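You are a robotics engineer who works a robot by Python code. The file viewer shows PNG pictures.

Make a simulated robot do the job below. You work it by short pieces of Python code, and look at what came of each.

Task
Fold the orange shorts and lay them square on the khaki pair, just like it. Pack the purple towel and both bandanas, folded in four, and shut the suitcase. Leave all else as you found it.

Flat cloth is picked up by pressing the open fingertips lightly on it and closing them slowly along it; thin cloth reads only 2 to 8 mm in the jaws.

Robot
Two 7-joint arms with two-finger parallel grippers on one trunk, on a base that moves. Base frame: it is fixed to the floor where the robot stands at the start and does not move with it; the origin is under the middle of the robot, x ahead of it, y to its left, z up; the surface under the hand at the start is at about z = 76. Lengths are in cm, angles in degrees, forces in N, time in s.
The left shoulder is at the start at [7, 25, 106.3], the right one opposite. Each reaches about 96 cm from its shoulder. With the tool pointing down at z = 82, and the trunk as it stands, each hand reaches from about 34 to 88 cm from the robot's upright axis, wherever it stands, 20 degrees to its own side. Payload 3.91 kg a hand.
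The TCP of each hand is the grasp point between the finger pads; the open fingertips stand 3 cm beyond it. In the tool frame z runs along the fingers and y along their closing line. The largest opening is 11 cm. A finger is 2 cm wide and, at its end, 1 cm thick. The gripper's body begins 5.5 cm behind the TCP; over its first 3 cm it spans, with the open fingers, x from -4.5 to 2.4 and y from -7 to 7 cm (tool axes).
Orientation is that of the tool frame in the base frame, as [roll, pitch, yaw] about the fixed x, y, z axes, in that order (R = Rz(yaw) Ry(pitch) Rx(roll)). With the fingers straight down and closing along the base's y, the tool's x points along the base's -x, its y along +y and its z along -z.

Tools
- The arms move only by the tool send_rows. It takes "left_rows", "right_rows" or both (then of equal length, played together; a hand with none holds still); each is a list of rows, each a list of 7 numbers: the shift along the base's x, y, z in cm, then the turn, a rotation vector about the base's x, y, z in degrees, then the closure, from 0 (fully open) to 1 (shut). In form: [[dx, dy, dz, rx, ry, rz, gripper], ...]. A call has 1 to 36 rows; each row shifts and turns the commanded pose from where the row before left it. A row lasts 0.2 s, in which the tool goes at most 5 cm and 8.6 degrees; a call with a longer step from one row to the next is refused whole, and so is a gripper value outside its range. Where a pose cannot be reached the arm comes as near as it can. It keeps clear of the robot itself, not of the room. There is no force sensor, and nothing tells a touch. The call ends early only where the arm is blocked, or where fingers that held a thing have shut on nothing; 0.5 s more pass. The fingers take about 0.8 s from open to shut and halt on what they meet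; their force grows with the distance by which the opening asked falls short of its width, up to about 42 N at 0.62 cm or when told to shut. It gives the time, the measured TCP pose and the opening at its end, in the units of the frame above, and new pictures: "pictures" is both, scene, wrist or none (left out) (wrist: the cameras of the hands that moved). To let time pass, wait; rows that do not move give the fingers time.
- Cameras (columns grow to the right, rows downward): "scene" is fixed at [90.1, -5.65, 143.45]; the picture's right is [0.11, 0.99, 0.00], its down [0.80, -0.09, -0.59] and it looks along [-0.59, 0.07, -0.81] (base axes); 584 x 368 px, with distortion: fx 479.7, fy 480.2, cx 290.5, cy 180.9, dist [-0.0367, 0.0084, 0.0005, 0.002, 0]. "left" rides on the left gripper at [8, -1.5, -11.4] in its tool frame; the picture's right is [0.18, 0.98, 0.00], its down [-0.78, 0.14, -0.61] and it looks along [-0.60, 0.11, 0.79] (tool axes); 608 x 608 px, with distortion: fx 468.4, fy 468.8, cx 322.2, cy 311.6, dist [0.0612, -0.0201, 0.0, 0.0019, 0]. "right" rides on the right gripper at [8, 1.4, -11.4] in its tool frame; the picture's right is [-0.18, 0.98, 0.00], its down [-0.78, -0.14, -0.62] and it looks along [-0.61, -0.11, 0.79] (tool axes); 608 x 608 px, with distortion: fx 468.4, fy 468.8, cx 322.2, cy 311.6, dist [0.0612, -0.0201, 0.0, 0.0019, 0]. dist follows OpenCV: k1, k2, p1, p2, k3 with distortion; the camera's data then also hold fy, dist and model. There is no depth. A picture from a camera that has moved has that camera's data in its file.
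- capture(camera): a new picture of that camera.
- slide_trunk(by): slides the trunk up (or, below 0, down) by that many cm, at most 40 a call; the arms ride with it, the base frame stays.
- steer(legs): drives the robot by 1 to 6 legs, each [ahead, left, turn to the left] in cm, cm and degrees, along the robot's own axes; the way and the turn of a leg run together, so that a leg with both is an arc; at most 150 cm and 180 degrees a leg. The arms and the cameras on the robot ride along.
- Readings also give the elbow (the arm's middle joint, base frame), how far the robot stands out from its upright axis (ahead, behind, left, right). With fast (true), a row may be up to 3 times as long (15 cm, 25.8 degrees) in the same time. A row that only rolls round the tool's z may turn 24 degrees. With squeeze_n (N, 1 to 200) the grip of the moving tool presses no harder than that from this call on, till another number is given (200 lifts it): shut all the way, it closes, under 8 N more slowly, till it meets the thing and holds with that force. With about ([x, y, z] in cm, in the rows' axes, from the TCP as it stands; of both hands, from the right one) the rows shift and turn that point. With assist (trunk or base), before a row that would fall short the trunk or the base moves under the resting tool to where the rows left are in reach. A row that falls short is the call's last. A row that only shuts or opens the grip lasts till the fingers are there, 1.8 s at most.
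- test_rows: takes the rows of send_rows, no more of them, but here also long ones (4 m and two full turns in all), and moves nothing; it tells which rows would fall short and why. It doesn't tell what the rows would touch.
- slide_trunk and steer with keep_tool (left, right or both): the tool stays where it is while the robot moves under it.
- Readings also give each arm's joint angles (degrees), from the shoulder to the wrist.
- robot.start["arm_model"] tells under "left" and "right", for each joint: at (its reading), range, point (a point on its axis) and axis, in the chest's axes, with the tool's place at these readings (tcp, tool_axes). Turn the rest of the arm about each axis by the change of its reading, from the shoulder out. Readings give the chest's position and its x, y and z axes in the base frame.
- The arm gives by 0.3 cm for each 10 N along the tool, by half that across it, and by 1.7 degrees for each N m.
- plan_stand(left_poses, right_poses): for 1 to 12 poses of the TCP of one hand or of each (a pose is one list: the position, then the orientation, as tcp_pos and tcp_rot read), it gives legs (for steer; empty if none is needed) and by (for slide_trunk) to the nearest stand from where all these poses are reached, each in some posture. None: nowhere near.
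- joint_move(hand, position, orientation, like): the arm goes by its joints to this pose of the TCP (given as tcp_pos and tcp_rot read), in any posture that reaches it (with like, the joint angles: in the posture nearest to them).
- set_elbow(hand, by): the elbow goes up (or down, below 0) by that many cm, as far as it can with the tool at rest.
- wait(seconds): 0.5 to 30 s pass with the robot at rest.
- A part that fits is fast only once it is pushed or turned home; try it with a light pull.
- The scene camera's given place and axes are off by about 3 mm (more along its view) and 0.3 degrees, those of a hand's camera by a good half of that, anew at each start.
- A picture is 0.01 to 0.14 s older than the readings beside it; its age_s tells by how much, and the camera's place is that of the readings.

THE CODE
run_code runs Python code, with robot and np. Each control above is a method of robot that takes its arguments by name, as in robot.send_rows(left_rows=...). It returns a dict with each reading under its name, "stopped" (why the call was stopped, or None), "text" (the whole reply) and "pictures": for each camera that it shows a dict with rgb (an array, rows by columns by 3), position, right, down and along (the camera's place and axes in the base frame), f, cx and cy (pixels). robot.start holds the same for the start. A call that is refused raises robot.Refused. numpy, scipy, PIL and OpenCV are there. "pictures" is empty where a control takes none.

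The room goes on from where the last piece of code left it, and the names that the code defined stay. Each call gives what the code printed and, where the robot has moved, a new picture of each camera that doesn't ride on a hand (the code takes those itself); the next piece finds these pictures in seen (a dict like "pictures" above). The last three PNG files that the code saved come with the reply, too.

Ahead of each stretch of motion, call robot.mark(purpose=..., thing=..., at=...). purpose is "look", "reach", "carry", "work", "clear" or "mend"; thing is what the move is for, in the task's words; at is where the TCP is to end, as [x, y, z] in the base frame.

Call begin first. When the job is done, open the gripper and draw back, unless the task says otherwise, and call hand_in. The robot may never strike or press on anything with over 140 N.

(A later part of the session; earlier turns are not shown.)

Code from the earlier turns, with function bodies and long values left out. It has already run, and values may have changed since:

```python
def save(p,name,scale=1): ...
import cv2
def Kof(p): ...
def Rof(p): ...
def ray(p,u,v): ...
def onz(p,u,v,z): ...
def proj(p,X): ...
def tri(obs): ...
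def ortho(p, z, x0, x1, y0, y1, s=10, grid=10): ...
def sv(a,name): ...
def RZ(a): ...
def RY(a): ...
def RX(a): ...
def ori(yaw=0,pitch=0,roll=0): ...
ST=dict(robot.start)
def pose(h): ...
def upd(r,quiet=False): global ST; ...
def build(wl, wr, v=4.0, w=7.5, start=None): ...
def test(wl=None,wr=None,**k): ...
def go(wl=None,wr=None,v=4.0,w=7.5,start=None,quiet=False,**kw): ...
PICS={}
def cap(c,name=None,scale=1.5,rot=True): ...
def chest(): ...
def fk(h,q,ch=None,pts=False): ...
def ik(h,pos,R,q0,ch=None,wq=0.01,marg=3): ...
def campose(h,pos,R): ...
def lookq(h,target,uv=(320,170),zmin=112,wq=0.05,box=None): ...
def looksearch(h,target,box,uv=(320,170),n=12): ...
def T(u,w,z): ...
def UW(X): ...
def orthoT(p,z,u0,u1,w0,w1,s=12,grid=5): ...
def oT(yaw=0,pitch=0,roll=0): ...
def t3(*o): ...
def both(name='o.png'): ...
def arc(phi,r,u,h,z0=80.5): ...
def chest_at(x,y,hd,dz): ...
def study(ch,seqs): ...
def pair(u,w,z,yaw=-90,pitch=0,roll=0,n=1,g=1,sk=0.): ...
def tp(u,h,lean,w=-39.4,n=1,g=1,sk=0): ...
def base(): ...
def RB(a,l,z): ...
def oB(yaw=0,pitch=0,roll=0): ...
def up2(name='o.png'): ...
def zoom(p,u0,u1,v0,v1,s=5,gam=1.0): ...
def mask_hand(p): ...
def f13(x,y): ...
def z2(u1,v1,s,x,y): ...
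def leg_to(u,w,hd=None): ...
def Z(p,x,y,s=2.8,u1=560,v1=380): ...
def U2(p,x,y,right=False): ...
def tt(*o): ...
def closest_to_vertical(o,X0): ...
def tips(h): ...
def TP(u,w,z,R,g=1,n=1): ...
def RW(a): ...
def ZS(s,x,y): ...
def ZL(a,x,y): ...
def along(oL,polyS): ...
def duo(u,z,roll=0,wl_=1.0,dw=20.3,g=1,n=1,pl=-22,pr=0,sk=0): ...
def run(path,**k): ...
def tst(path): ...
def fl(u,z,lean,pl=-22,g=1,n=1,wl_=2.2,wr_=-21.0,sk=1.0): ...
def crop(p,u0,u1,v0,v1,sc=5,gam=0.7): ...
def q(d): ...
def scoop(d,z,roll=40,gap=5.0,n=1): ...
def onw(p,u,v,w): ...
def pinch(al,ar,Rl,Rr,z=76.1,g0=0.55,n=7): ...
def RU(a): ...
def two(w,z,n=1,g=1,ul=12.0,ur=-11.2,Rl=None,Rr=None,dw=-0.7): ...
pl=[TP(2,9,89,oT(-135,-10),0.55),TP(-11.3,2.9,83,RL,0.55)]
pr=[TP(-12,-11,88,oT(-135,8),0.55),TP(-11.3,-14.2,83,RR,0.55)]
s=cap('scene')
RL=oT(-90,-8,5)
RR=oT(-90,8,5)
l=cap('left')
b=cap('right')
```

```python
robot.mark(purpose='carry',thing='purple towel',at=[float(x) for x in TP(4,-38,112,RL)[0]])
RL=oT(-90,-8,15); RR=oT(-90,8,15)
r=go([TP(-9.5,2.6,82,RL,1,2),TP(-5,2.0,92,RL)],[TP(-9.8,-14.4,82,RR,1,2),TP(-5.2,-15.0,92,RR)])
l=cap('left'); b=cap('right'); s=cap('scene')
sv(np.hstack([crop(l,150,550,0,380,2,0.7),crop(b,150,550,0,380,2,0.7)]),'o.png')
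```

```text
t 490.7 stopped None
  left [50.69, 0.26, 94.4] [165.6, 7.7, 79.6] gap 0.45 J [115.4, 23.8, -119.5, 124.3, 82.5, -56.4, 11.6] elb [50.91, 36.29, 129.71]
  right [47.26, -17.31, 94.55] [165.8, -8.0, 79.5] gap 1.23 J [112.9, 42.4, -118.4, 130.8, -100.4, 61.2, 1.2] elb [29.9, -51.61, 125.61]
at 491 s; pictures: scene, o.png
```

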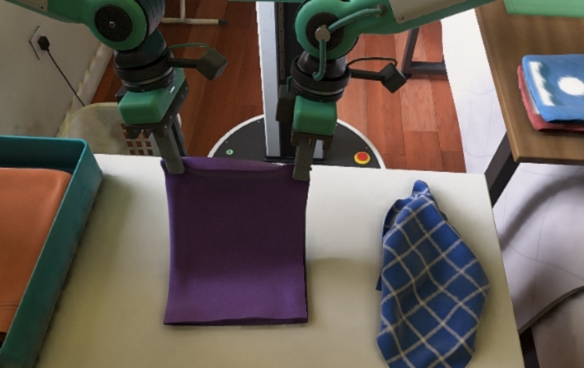

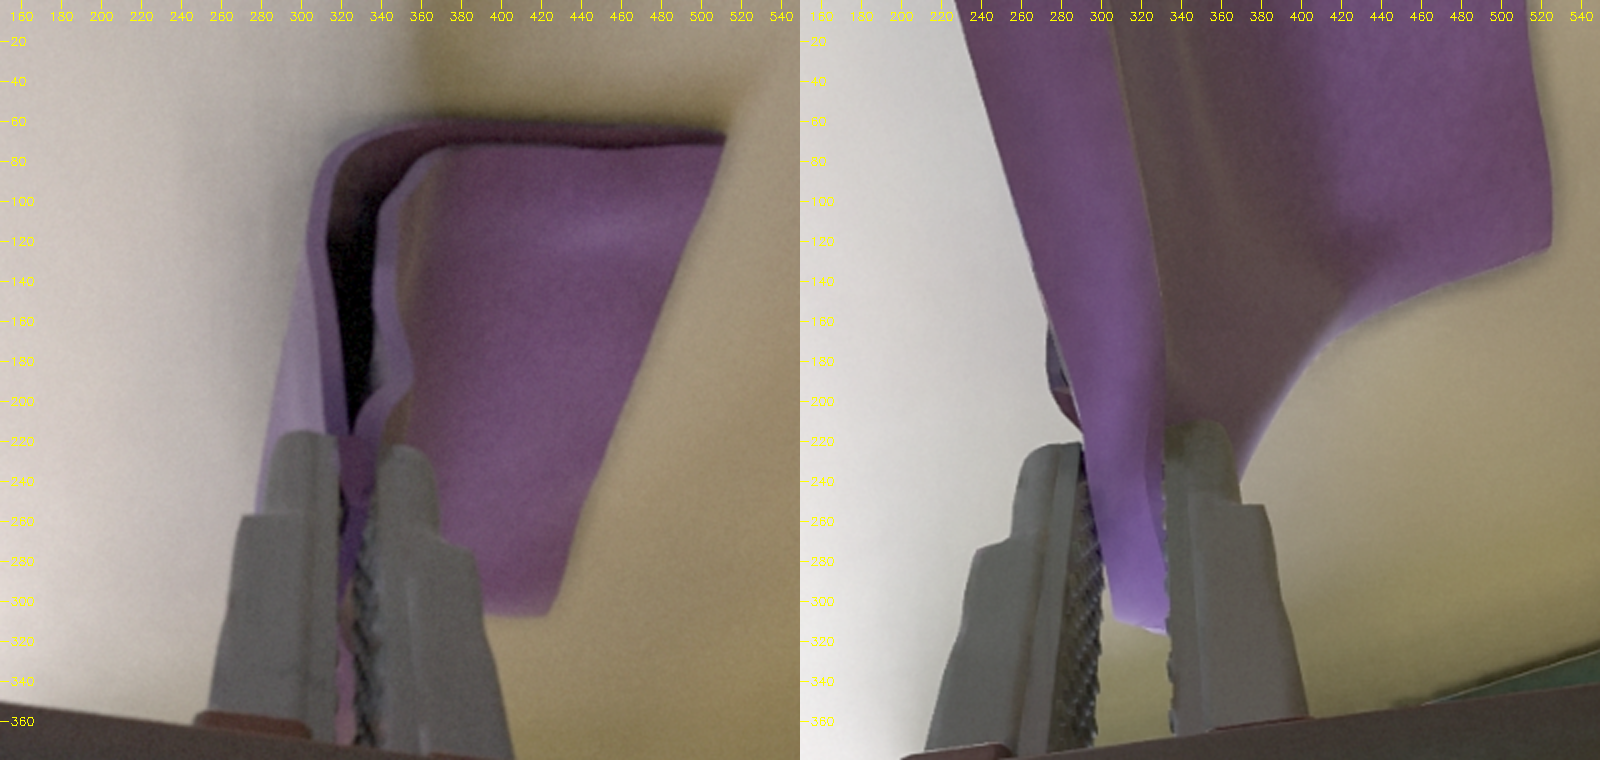

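```python
def pair(u,w,z,roll=15,phi=0,sp=17.0,g=1,n=1,pit=8,du=0.0,dz=0.0):
    d=np.array([-np.sin(np.radians(phi)),np.cos(np.radians(phi))])*sp/2
    return (TP(u+d[0],w+d[1],z,oT(-90+phi,-pit,roll),g,n),TP(u-d[0]+du,w-d[1],z+dz,oT(-90+phi,pit,roll),g,n))
path=[pair(1,-8,102,20,5),pair(6.5,-12,114,25,17)]
r=tst(path)
if 'short' not in r['text']:
    r=run(path)
    r=upd(robot.steer(legs=[[0,0,-30]]))
    print(base(),UW(base()[0]),UW(tips('left')),UW(tips('right')))
    l=cap('left'); b=cap('right')
    sv(np.hstack([crop(l,0,608,0,380,1.3,0.7),crop(b,0,608,0,380,1.3,0.7)]),'o.png')
```

```text
8 rows: every row is in reach
t 493.0 stopped None
  left [58.0, -7.45, 116.7] [154.6, 8.1, 96.3] gap 0.45 J [131.9, 14.2, -108.0, 101.6, 102.0, -73.4, 11.5] elb [45.42, 30.59, 140.21]
  right [60.0, -25.2, 116.74] [155.2, -8.0, 96.6] gap 0.75 J [124.9, 47.3, -105.7, 104.7, -75.1, 70.4, -48.4] elb [24.59, -53.1, 130.3]
t 495.0 stopped None
  left [44.8, -32.98, 116.66] [154.6, 8.1, 66.9] gap 0.45 J [131.9, 14.1, -108.1, 101.5, 102.0, -73.5, 12.1] elb [52.81, 6.2, 140.19]
  right [37.62, -49.33, 116.68] [155.3, -8.0, 66.6] gap 0.69 J [124.9, 47.3, -105.7, 104.8, -75.1, 70.3, -48.3] elb [-7.0, -55.9, 130.3]
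(array([3.3 , 4.45, 0.  ]), -39.8) [-53.21  -2.08   0.  ] [ -4.41 -31.98 113.98] [ -8.36 -48.62 113.98]
at 495 s; pictures: scene, o.png
```

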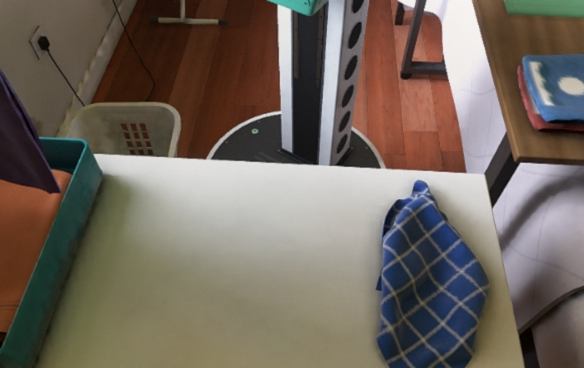

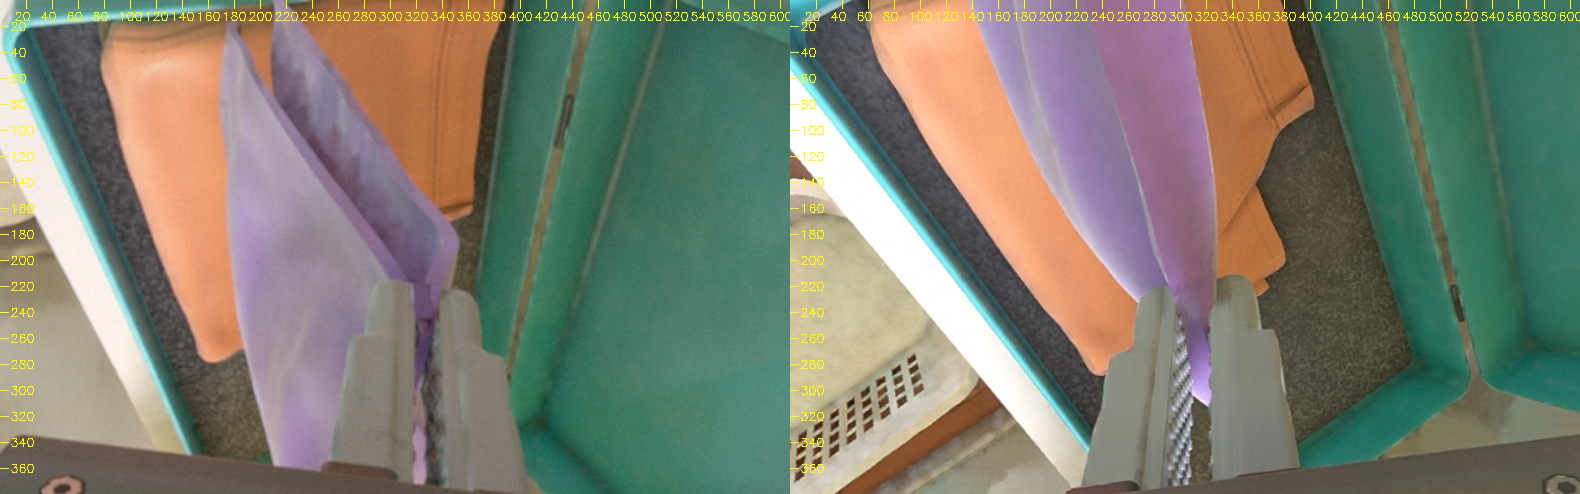

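```python
s=cap('scene')
sv(np.hstack([orthoT(l,81,-18,24,-72,-30,18,5),orthoT(b,81,-18,24,-72,-30,18,5)]),'o.png')
sv(crop(s,0,120,60,220,6,0.55),'s.png')
print('waist corner',tt((l,364,164),(b,403,80)))
print('near right',tt((l,163,277),(b,240,287)))
print('bottom',tt((s,60,191),(l,215,0)),tt((s,60,191),(l,180,18)))
```

```text
waist corner (array([ 15.78, -54.5 ,  80.  ]), [0.75, 0.75])
near right (array([-11.07, -63.1 ,  81.78]), [0.58, 0.58])
bottom (array([ -1.85, -32.02,  89.06]), [0.73, 0.73]) (array([ -3.85, -33.92,  86.03]), [0.69, 0.69])
at 497 s; pictures: o.png, s.png
```

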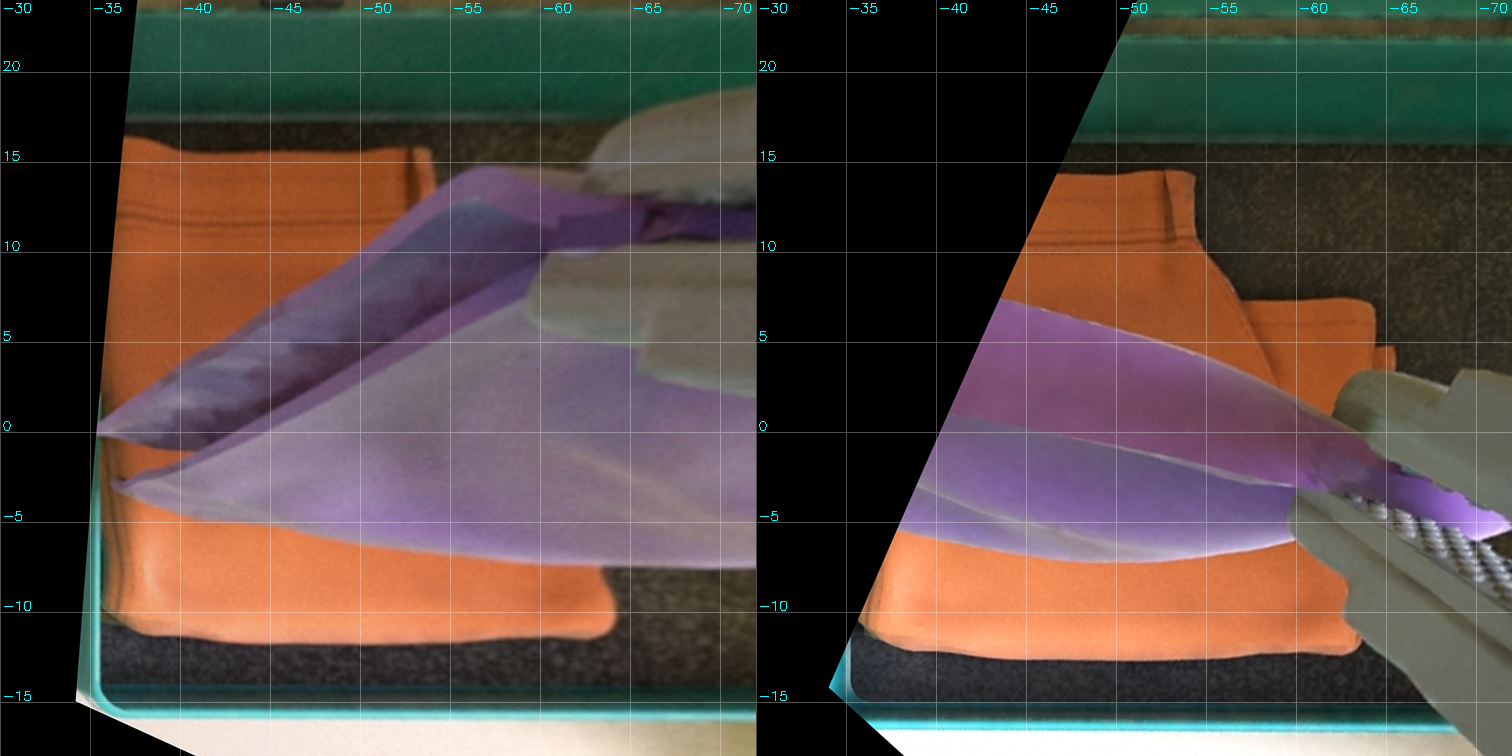

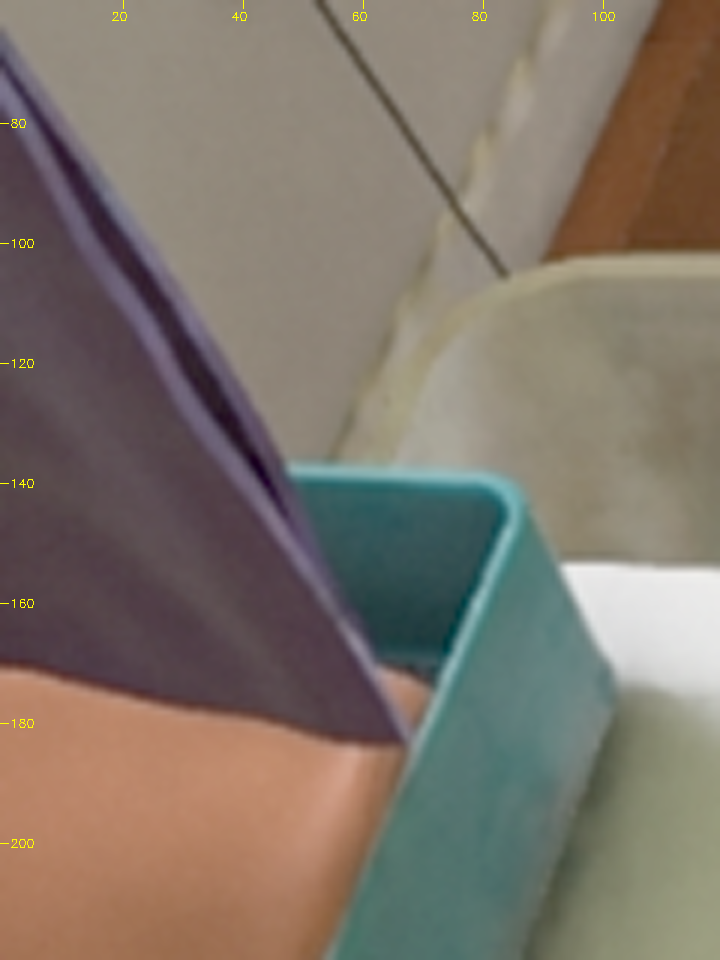

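```python
k=dict(du=-0.6)
path=[pair(-4.5,-45.7,109,25,0,n=4,**k),pair(-4.3,-45.7,107,25,n=2,**k),pair(-1.5,-45.7,105.5,25,n=2,**k),pair(2.5,-45.7,104,25,n=2,**k),pair(7,-45.7,101.5,27,n=2,**k),pair(11,-45.7,98,30,n=2,**k),pair(14.0,-45.7,94.5,30,n=2,**k)]
r=tst(path)
if 'short' not in r['text']:
    robot.mark(purpose='work',thing='purple towel',at=[float(x) for x in path[-1][0][0]])
    r=run(path)
    l=cap('left'); b=cap('right'); s=cap('scene')
    sv(np.hstack([crop(l,0,608,0,380,1.3,0.7),crop(b,0,608,0,380,1.3,0.7)]),'o.png')
    sv(np.hstack([orthoT(l,81.7,-10,24,-64,-30,22,2),orthoT(b,81.7,-10,24,-64,-30,22,2)]),'o2.png')
```

```text
16 rows: every row is in reach
t 501.6 stopped None
  left [61.65, -41.68, 97.03] [150.1, 7.8, 79.3] gap 0.45 J [111.5, 5.7, -125.0, 77.3, 86.2, -61.1, 15.3] elb [55.31, -3.2, 128.0]
  right [57.87, -58.99, 96.92] [150.1, -8.2, 79.5] gap 0.54 J [96.5, 25.4, -104.2, 62.9, -74.9, 51.8, -83.2] elb [11.22, -54.61, 118.1]
at 502 s; pictures: scene, o.png, o2.png
```

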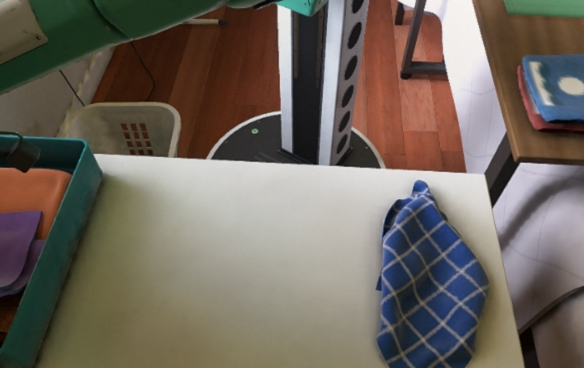

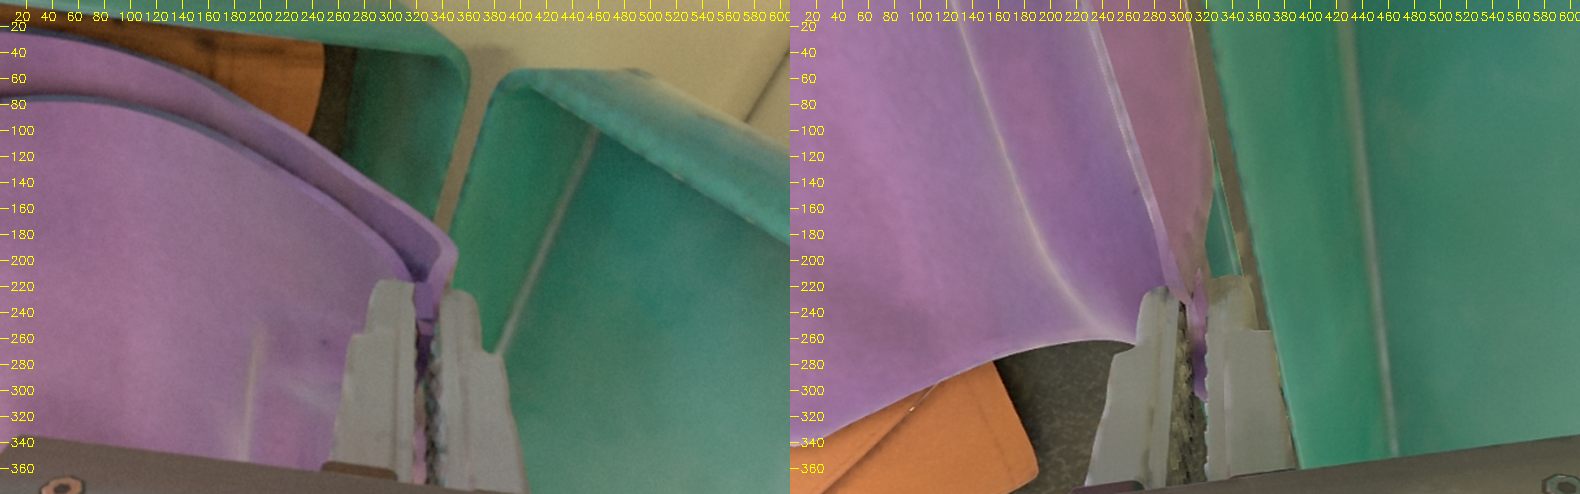

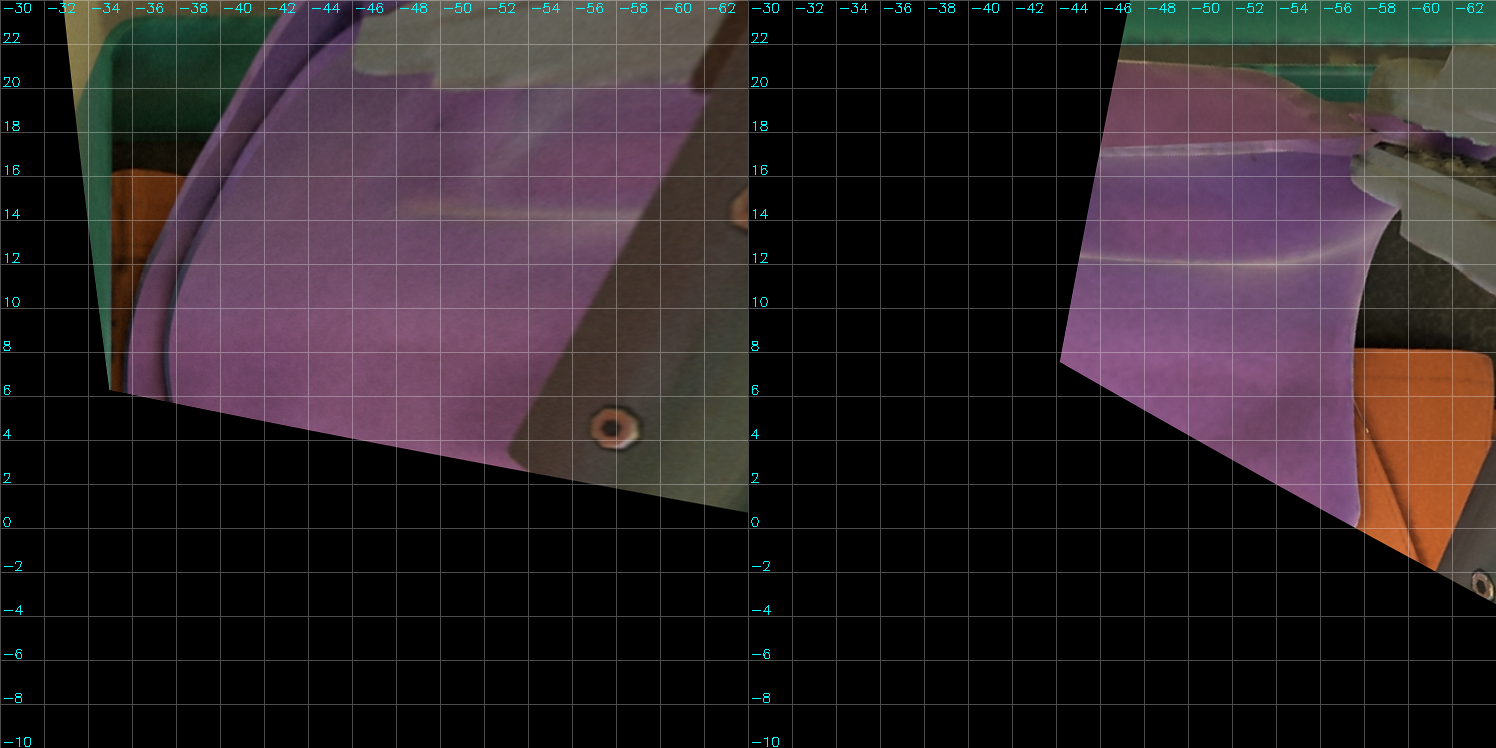

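```python
sv(crop(s,0,110,170,330,6,0.55),'s.png')
for z in (81,82,83): print(z,[np.round(UW(onz(s,*q_,z)),1) for q_ in [(41,211),(0,213),(47,240),(34,240)]])
print(UW(tips('left')),UW(tips('right')))
```

```text
81 [array([ -3.3, -38. ,  81. ]), array([ -2.4, -44.4,  81. ]), array([  1.7, -35.2,  81. ]), array([  1.8, -37.1,  81. ])]
82 [array([ -2.7, -37.4,  82. ]), array([ -1.8, -43.7,  82. ]), array([  2.2, -34.5,  82. ]), array([  2.4, -36.5,  82. ])]
83 [array([ -2.1, -36.7,  83. ]), array([ -1.3, -42.9,  83. ]), array([  2.7, -33.9,  83. ]), array([  2.9, -35.8,  83. ])]
[ 14.06 -37.16  94.45] [ 13.5  -54.14  94.35]
at 502 s; pictures: s.png
```

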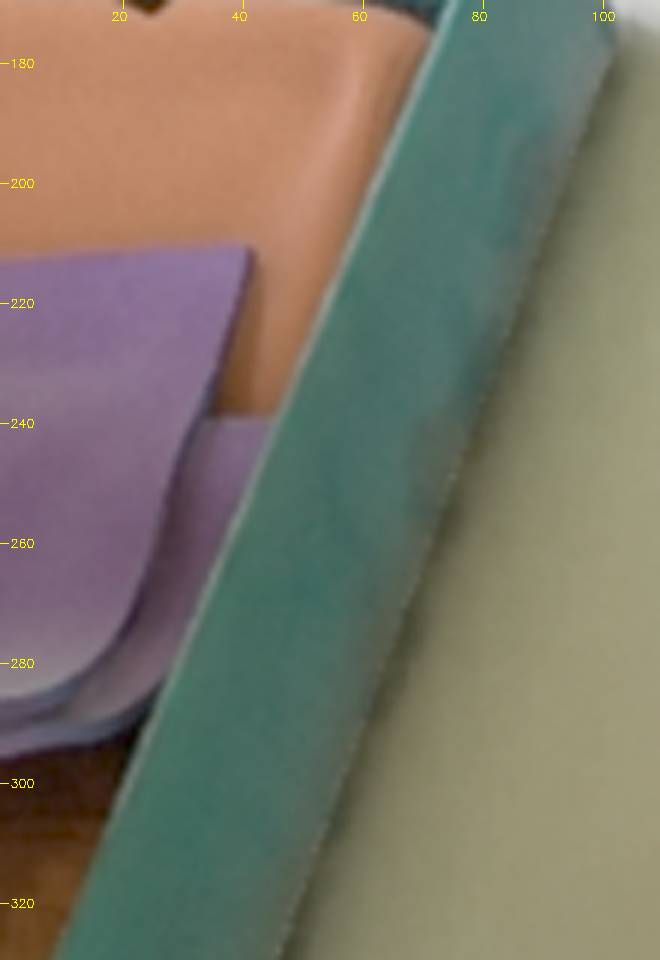

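```python
r=run([pair(16.0,-45.7,98.5,22,n=4,**k)])
l=cap('left'); b=cap('right'); s=cap('scene')
sv(np.hstack([crop(l,0,608,0,380,1.3,0.7),crop(b,0,608,0,380,1.3,0.7)]),'o.png')
sv(crop(s,0,110,170,330,6,0.55),'s.png')
```

```text
t 503.2 stopped None
  left [63.87, -42.12, 101.33] [157.8, 8.2, 79.7] gap 0.45 J [111.4, 8.0, -119.8, 69.7, 96.9, -64.7, 1.4] elb [56.2, -2.0, 127.99]
  right [60.06, -59.45, 101.4] [157.9, -7.8, 79.8] gap 0.54 J [98.5, 16.8, -102.0, 47.1, -69.5, 66.3, -90.8] elb [16.2, -51.3, 119.69]
at 503 s; pictures: scene, o.png, s.png
```

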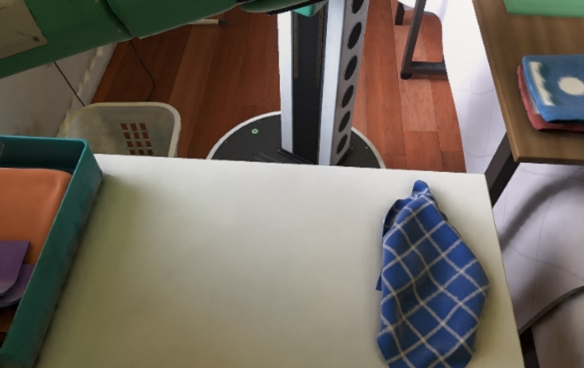

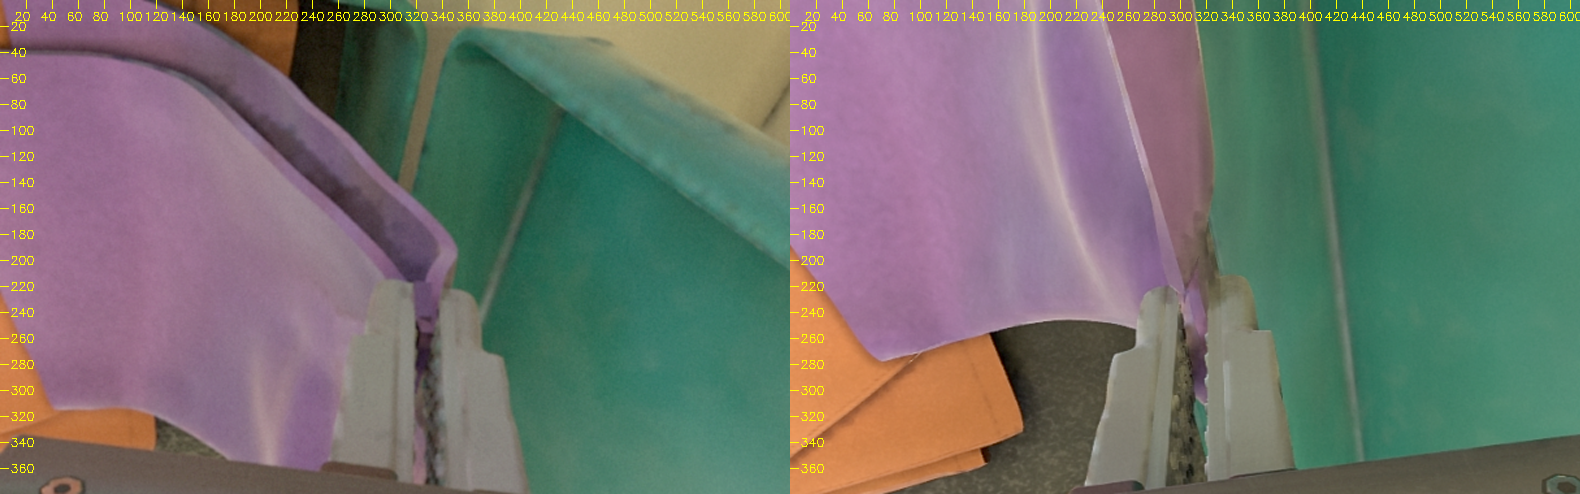

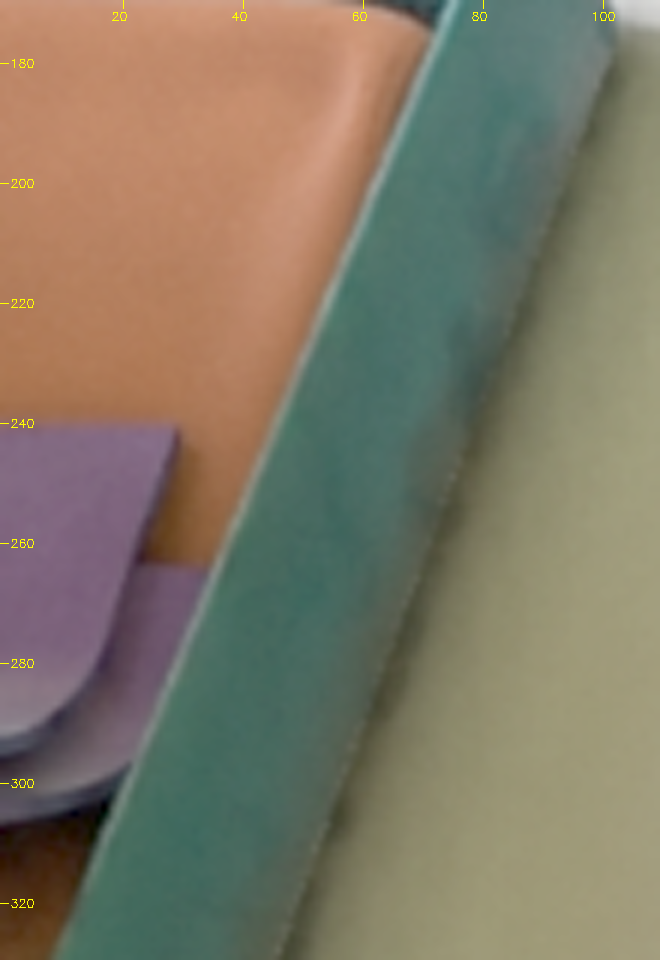

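```python
k=dict(du=-0.3)
path=[pair(14.5,-45.7,93.5,28,n=2,**k),pair(11,-45.7,89,33,n=2,**k),pair(7.8,-45.7,85.8,35,n=2,**k),pair(5.7,-45.7,83.9,35,n=2,**k)]
r=tst(path)
if 'short' not in r['text']:
    r=run(path)
    l=cap('left'); b=cap('right'); s=cap('scene')
    sv(np.hstack([crop(l,0,608,0,380,1.3,0.7),crop(b,0,608,0,380,1.3,0.7)]),'o.png')
    sv(np.hstack([orthoT(l,82.5,-6,22,-62,-30,22,2),orthoT(b,82.5,-6,22,-62,-30,22,2)]),'o2.png')
    print(UW(tips('left')),UW(tips('right')))
```

```text
8 rows: every row is in reach
t 505.5 stopped None
  left [53.09, -40.25, 86.31] [145.1, 7.9, 79.3] gap 0.45 J [102.0, 1.3, -125.0, 86.4, 67.1, -66.2, 37.7] elb [54.69, -6.68, 121.62]
  right [49.6, -57.54, 86.3] [145.0, -8.1, 79.5] gap 0.54 J [92.3, 37.3, -112.5, 82.6, -88.9, 33.5, -70.5] elb [3.5, -57.78, 114.99]
[  5.61 -37.3   83.87] [  5.33 -54.25  83.87]
at 506 s; pictures: scene, o.png, o2.png
```

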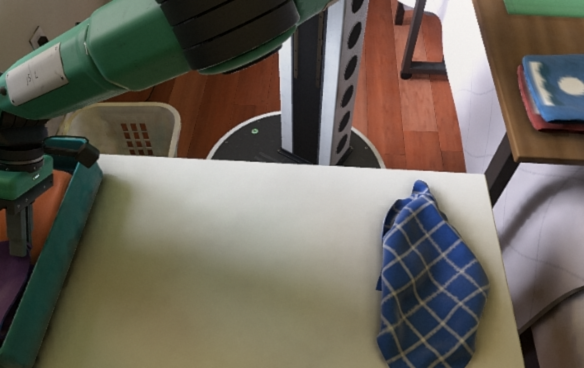

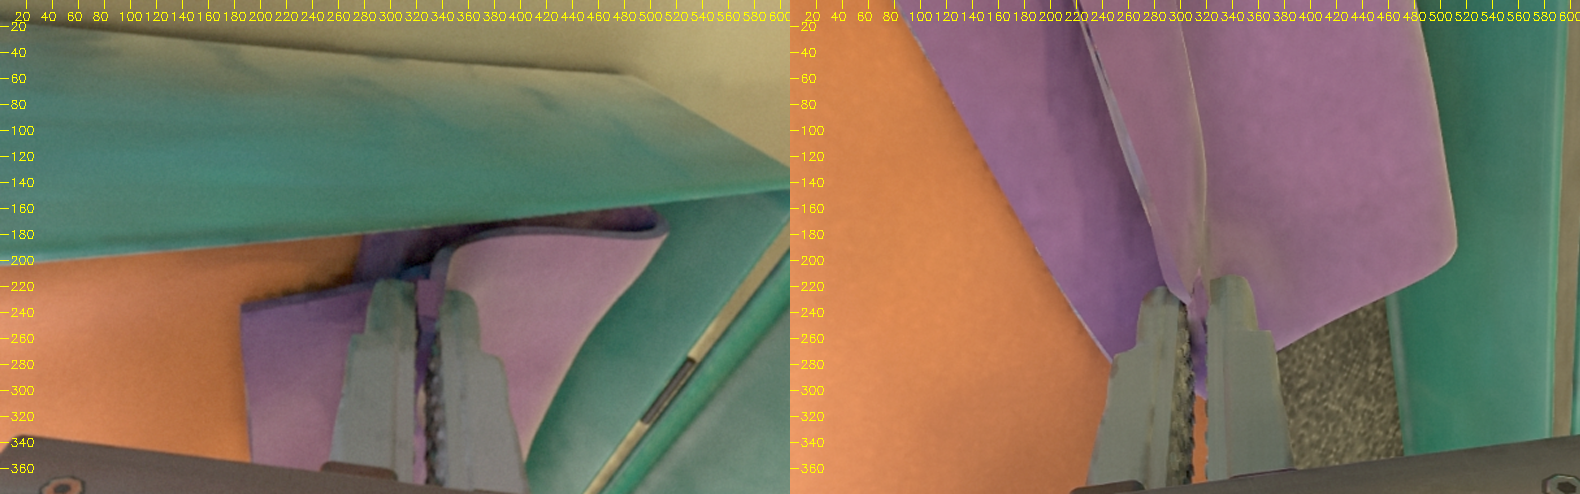

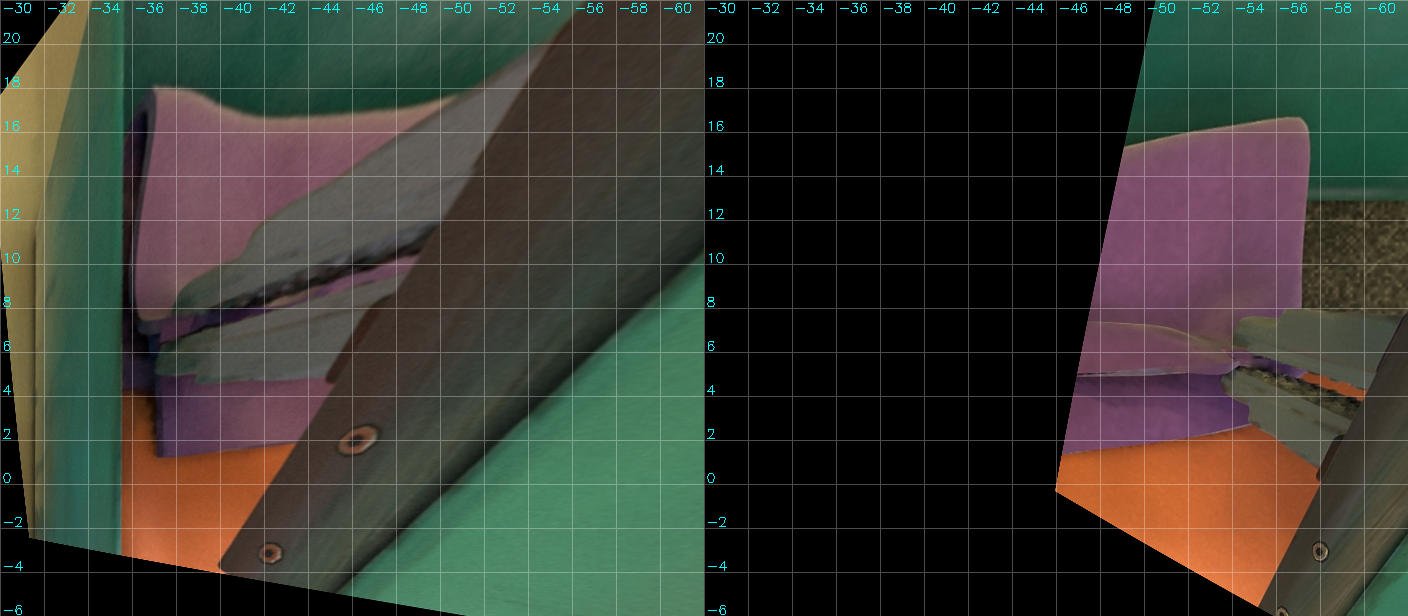

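```python
k=dict(du=0.0)
robot.mark(purpose='clear',thing='purple towel',at=[float(x) for x in pair(0,-45.7,97,20)[0][0]])
path=[pair(5.0,-45.7,83.5,35,n=1,**k),pair(3.0,-45.7,84.7,35,g=0.6,n=5,**k),pair(1.0,-45.7,87,33,g=0.6,n=2,**k),pair(2,-44,98,15,sp=20,g=0.5,n=3,**k)]
r=run(path)
l=cap('left'); b=cap('right'); s=cap('scene')
sv(np.hstack([crop(l,0,608,0,380,1.3,0.7),crop(b,0,608,0,380,1.3,0.7)]),'o.png')
sv(np.hstack([orthoT(l,83,-6,22,-62,-30,22,2),orthoT(b,83,-6,22,-62,-30,22,2)]),'o2.png')
```

```text
t 508.6 stopped None
  left [51.23, -36.39, 100.86] [165.0, 7.9, 79.8] gap 5.55 J [111.4, 13.7, -110.4, 92.3, 93.4, -71.2, 18.0] elb [58.2, 1.39, 128.1]
  right [47.33, -56.87, 100.84] [164.9, -7.9, 79.3] gap 5.49 J [106.2, 34.1, -109.6, 77.7, -69.8, 66.5, -79.2] elb [4.8, -56.31, 123.4]
at 509 s; pictures: scene, o.png, o2.png
```

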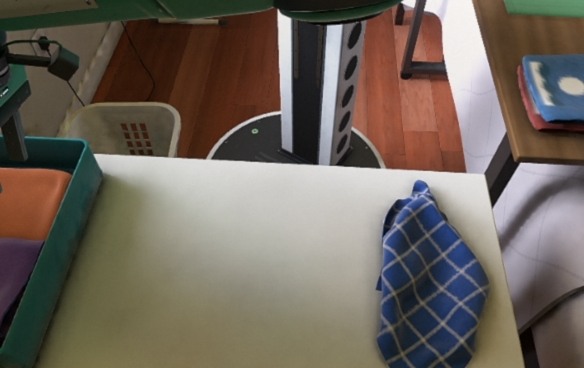

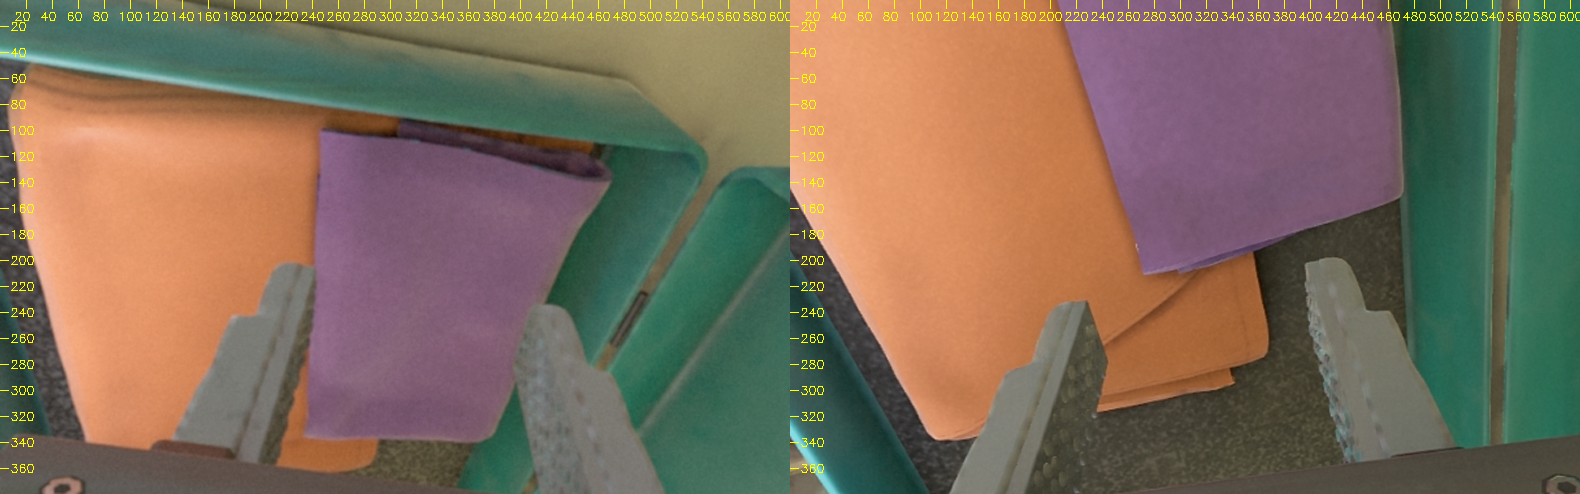

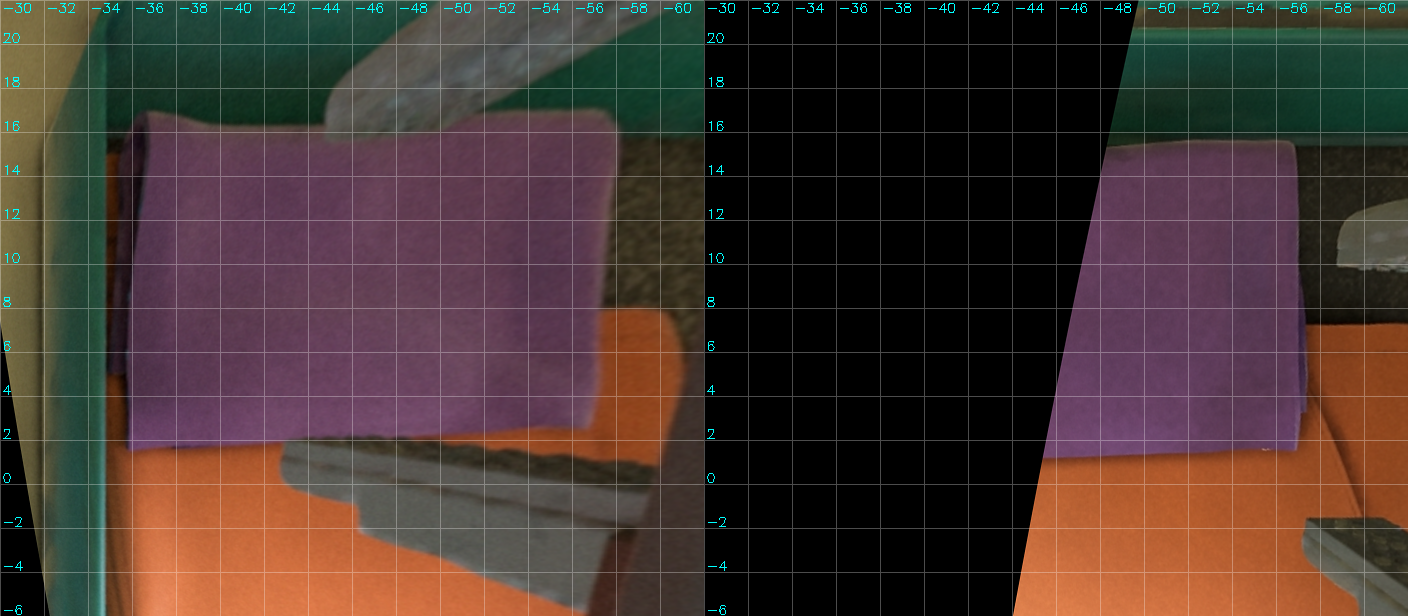

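```python
robot.mark(purpose='clear',thing='purple towel',at=[float(x) for x in TP(-6,-24,101,oT(-90))[0]])
r=go([TP(-4,-22,101,oT(-95,-5),0.55)],[TP(-12,-42,102,oT(-110,0),0.55)],quiet=True)
robot.mark(purpose='reach',thing='blue bandana',at=[float(x) for x in TP(8,10,100,oT(-90))[0]])
r=upd(robot.steer(legs=[[0,0,29.5]]))
print(base(),UW(base()[0]),UW(tips('left')),UW(tips('right')))
l=cap('left'); b=cap('right'); s=cap('scene')
sv(np.hstack([crop(l,0,608,0,380,1.3,0.7),crop(b,0,608,0,380,1.3,0.7)]),'o.png')
sv(crop(s,350,510,165,368,5,0.7),'s.png')
```

```text
t 513.0 stopped None
  left [56.27, 1.87, 104.11] [-179.9, 5.0, 104.2] gap 4.95 J [114.0, 29.9, -105.3, 109.1, 107.9, -75.9, 9.5] elb [50.4, 40.0, 128.49]
  right [55.43, -19.94, 105.01] [179.9, 0.0, 89.3] gap 4.89 J [120.9, 34.7, -114.9, 105.5, -67.4, 78.0, -36.6] elb [31.29, -47.51, 131.1]
(array([3.61, 4.68, 0.  ]), -10.3) [-52.95  -1.8    0.  ] [ -0.55   4.79 101.12] [  2.5  -16.56 102.01]
at 513 s; pictures: scene, o.png, s.png
```

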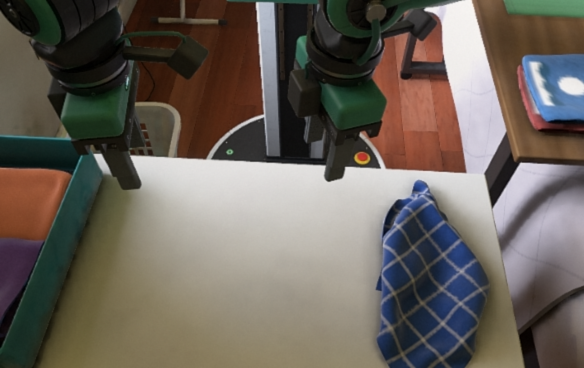

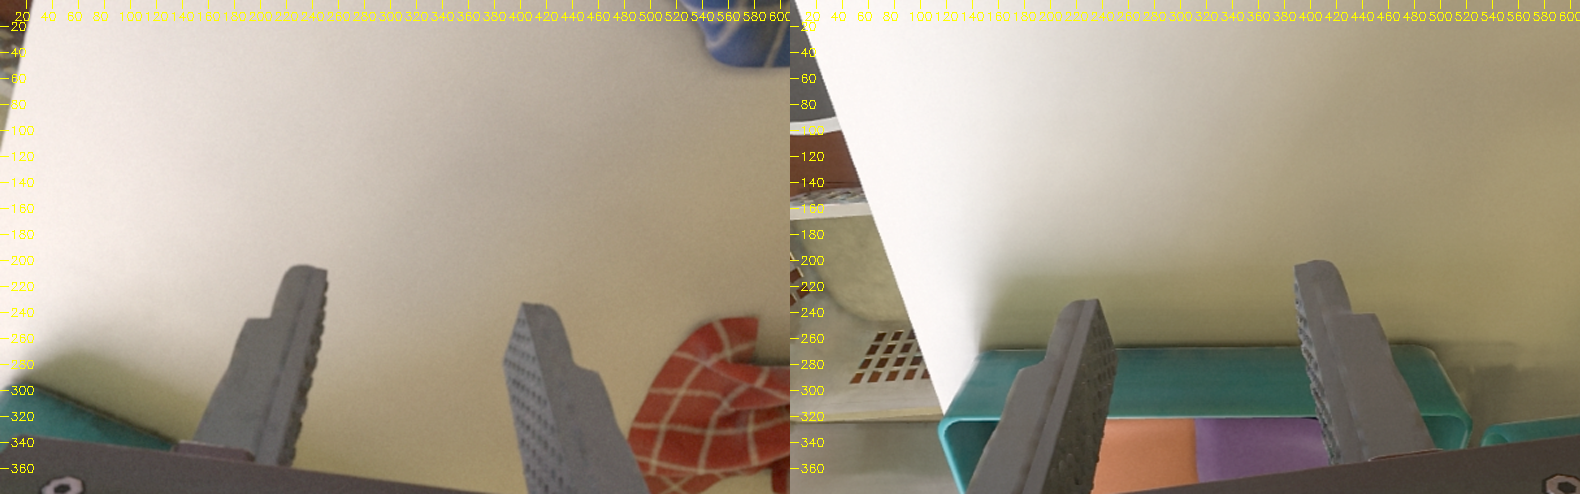

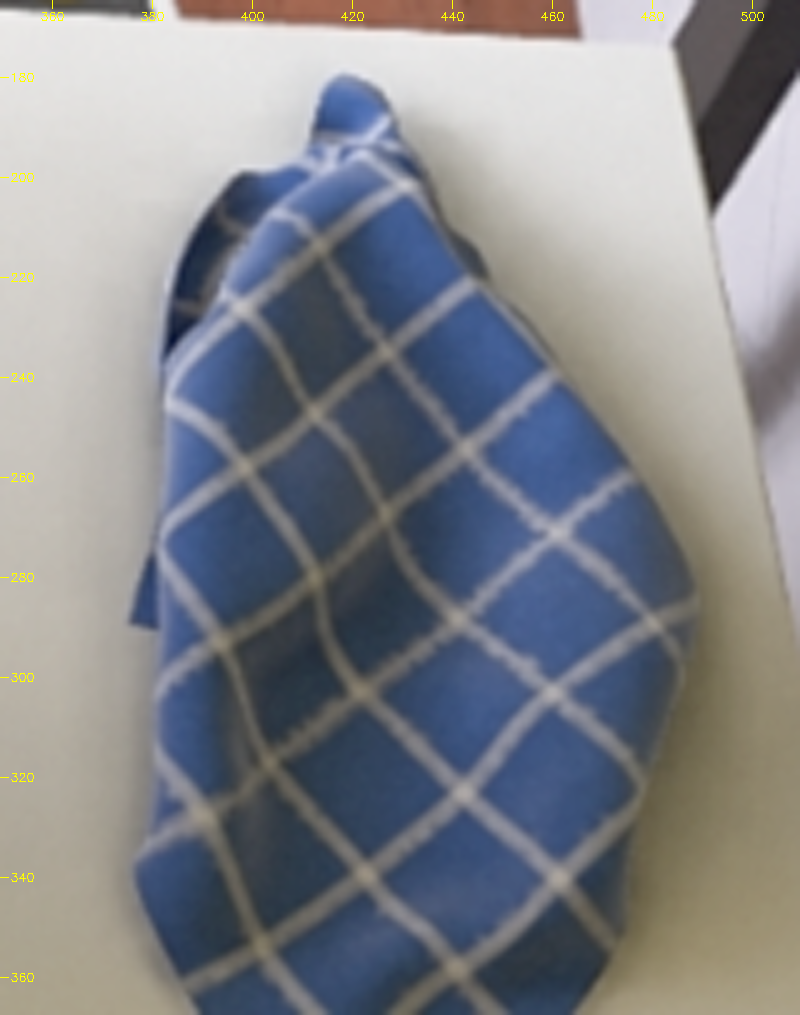

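```python
pl=[TP(12,14,92,oT(-80,0,5),0.55),TP(17.5,17.5,83,oT(-90,0,8),0.55)]
pr=[TP(0,-15,101,oT(-90,35),0.5),TP(-2,-14,99,oT(-90,72),0.45)]
r=test(pl,pr)
if 'short' not in r['text']:
    robot.mark(purpose='reach',thing='blue bandana',at=[float(x) for x in pl[-1][0]])
    r=go(pl,pr)
    l=cap('left'); b=cap('right'); s=cap('scene')
    sv(np.hstack([crop(l,0,608,0,380,1.3,0.7),crop(b,0,608,0,380,1.3,0.7)]),'o.png')
    sv(orthoT(l,76.6,8,28,6,28,30,2),'o2.png')
```

```text
10 rows: every row is in reach
t 516.4 stopped None
  left [75.98, 10.93, 86.02] [171.9, -0.1, 79.3] gap 4.95 J [95.5, 31.0, -113.1, 81.5, 91.2, -65.4, -39.7] elb [52.89, 40.31, 117.0]
  right [50.86, -19.31, 99.91] [-180.0, -71.9, 79.4] gap 6.09 J [80.0, 64.6, -91.1, 115.1, -28.1, 39.0, -79.2] elb [18.1, -59.4, 111.1]
at 516 s; pictures: scene, o.png, o2.png
```

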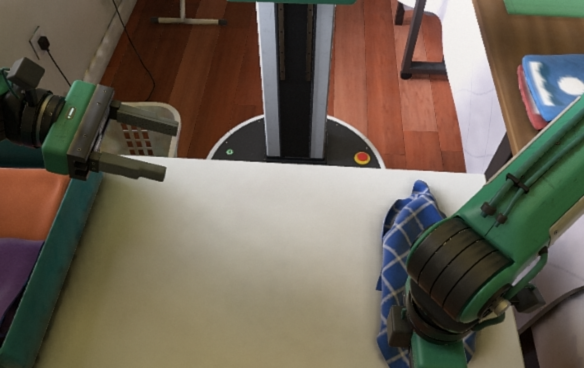

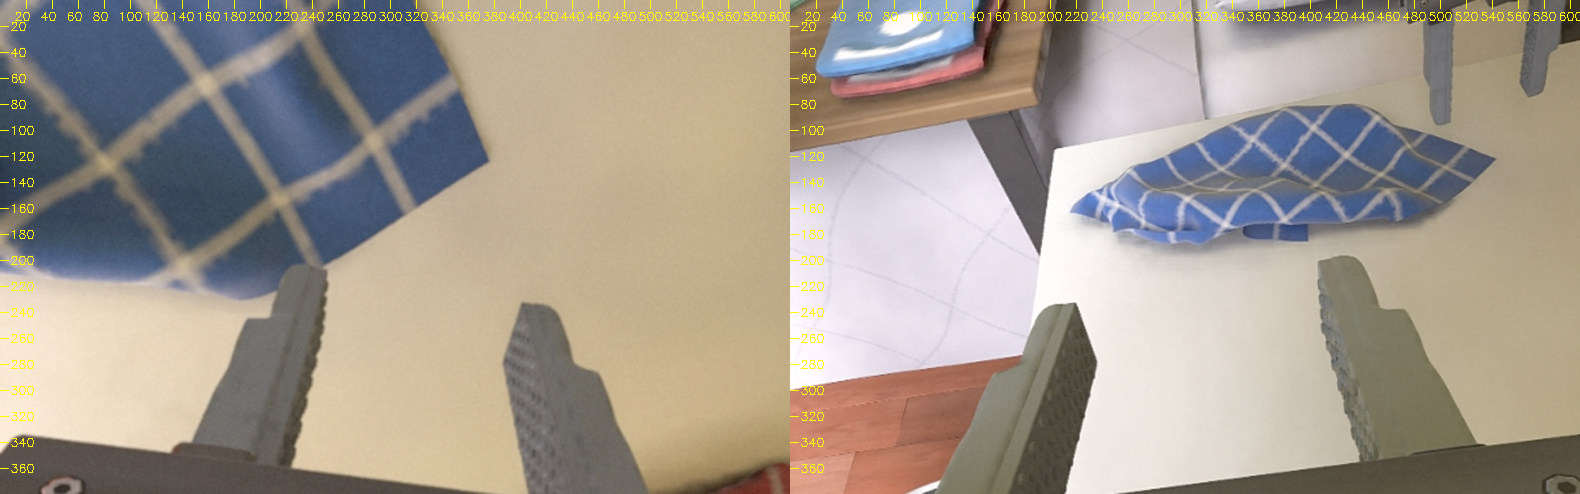

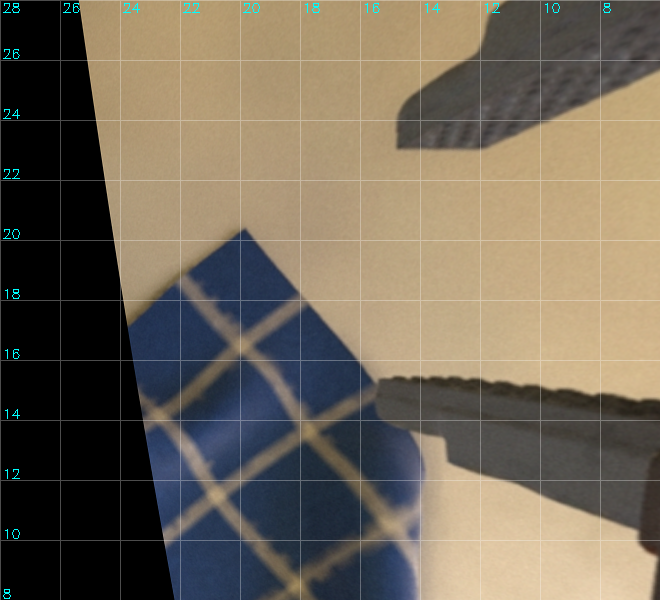

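```python
RL=oT(-90,0,0)
r=go([TP(18.6,19.9,79,RL,0.55,2),TP(18.6,19.9,75.95,RL,0.55,2),(None,None,0.93,7),(None,None,1.0,2)],None)
print(UW(tips('left')))
l=cap('left')
sv(crop(l,150,500,100,380,2.2,0.7),'o2.png')
if ST['left_finger_gap']>0.03:
    robot.mark(purpose='work',thing='blue bandana',at=[float(x) for x in TP(0,12,127,oT(-90,-55))[0]])
    pl=[TP(17,19.5,84,RL,1,2),TP(8,17,108,oT(-90,-25)),TP(0,12,127,oT(-90,-55))]
    r=test(pl,None)
    if 'short' not in r['text']:
        r=go(pl,None)
        upd(robot.wait(seconds=1.0),True)
        b=cap('right'); s=cap('scene')
        sv(np.hstack([crop(s,250,520,0,300,3,0.7),cv2.resize(crop(b,150,500,0,350,2.5,0.7),(900,900))]),'o.png')
```

```text
t 531.2 stopped None
  left [78.04, 12.94, 79.24] [-179.9, 0.1, 79.9] gap 0.21 J [87.9, 27.0, -112.7, 66.8, 98.0, -67.4, -51.3] elb [53.71, 37.62, 112.39]
  right [50.91, -19.34, 99.97] [179.9, -71.9, 79.5] gap 6.09 J [80.6, 64.5, -91.9, 115.0, -27.6, 38.9, -79.7] elb [18.21, -59.4, 111.31]
[18.72 19.88 76.24]
15 rows: every row is in reach
t 535.2 stopped None
  left [58.54, 11.1, 128.39] [179.7, 55.0, 79.3] gap 0.18 J [112.6, 55.0, -81.6, 100.5, 142.8, -69.5, -39.0] elb [42.78, 54.9, 124.11]
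  right [50.92, -19.25, 99.98] [179.9, -71.9, 79.5] gap 6.09 J [80.7, 64.5, -91.8, 114.9, -27.6, 38.9, -79.6] elb [18.21, -59.4, 111.31]
at 536 s; pictures: scene, o2.png, o.png
```

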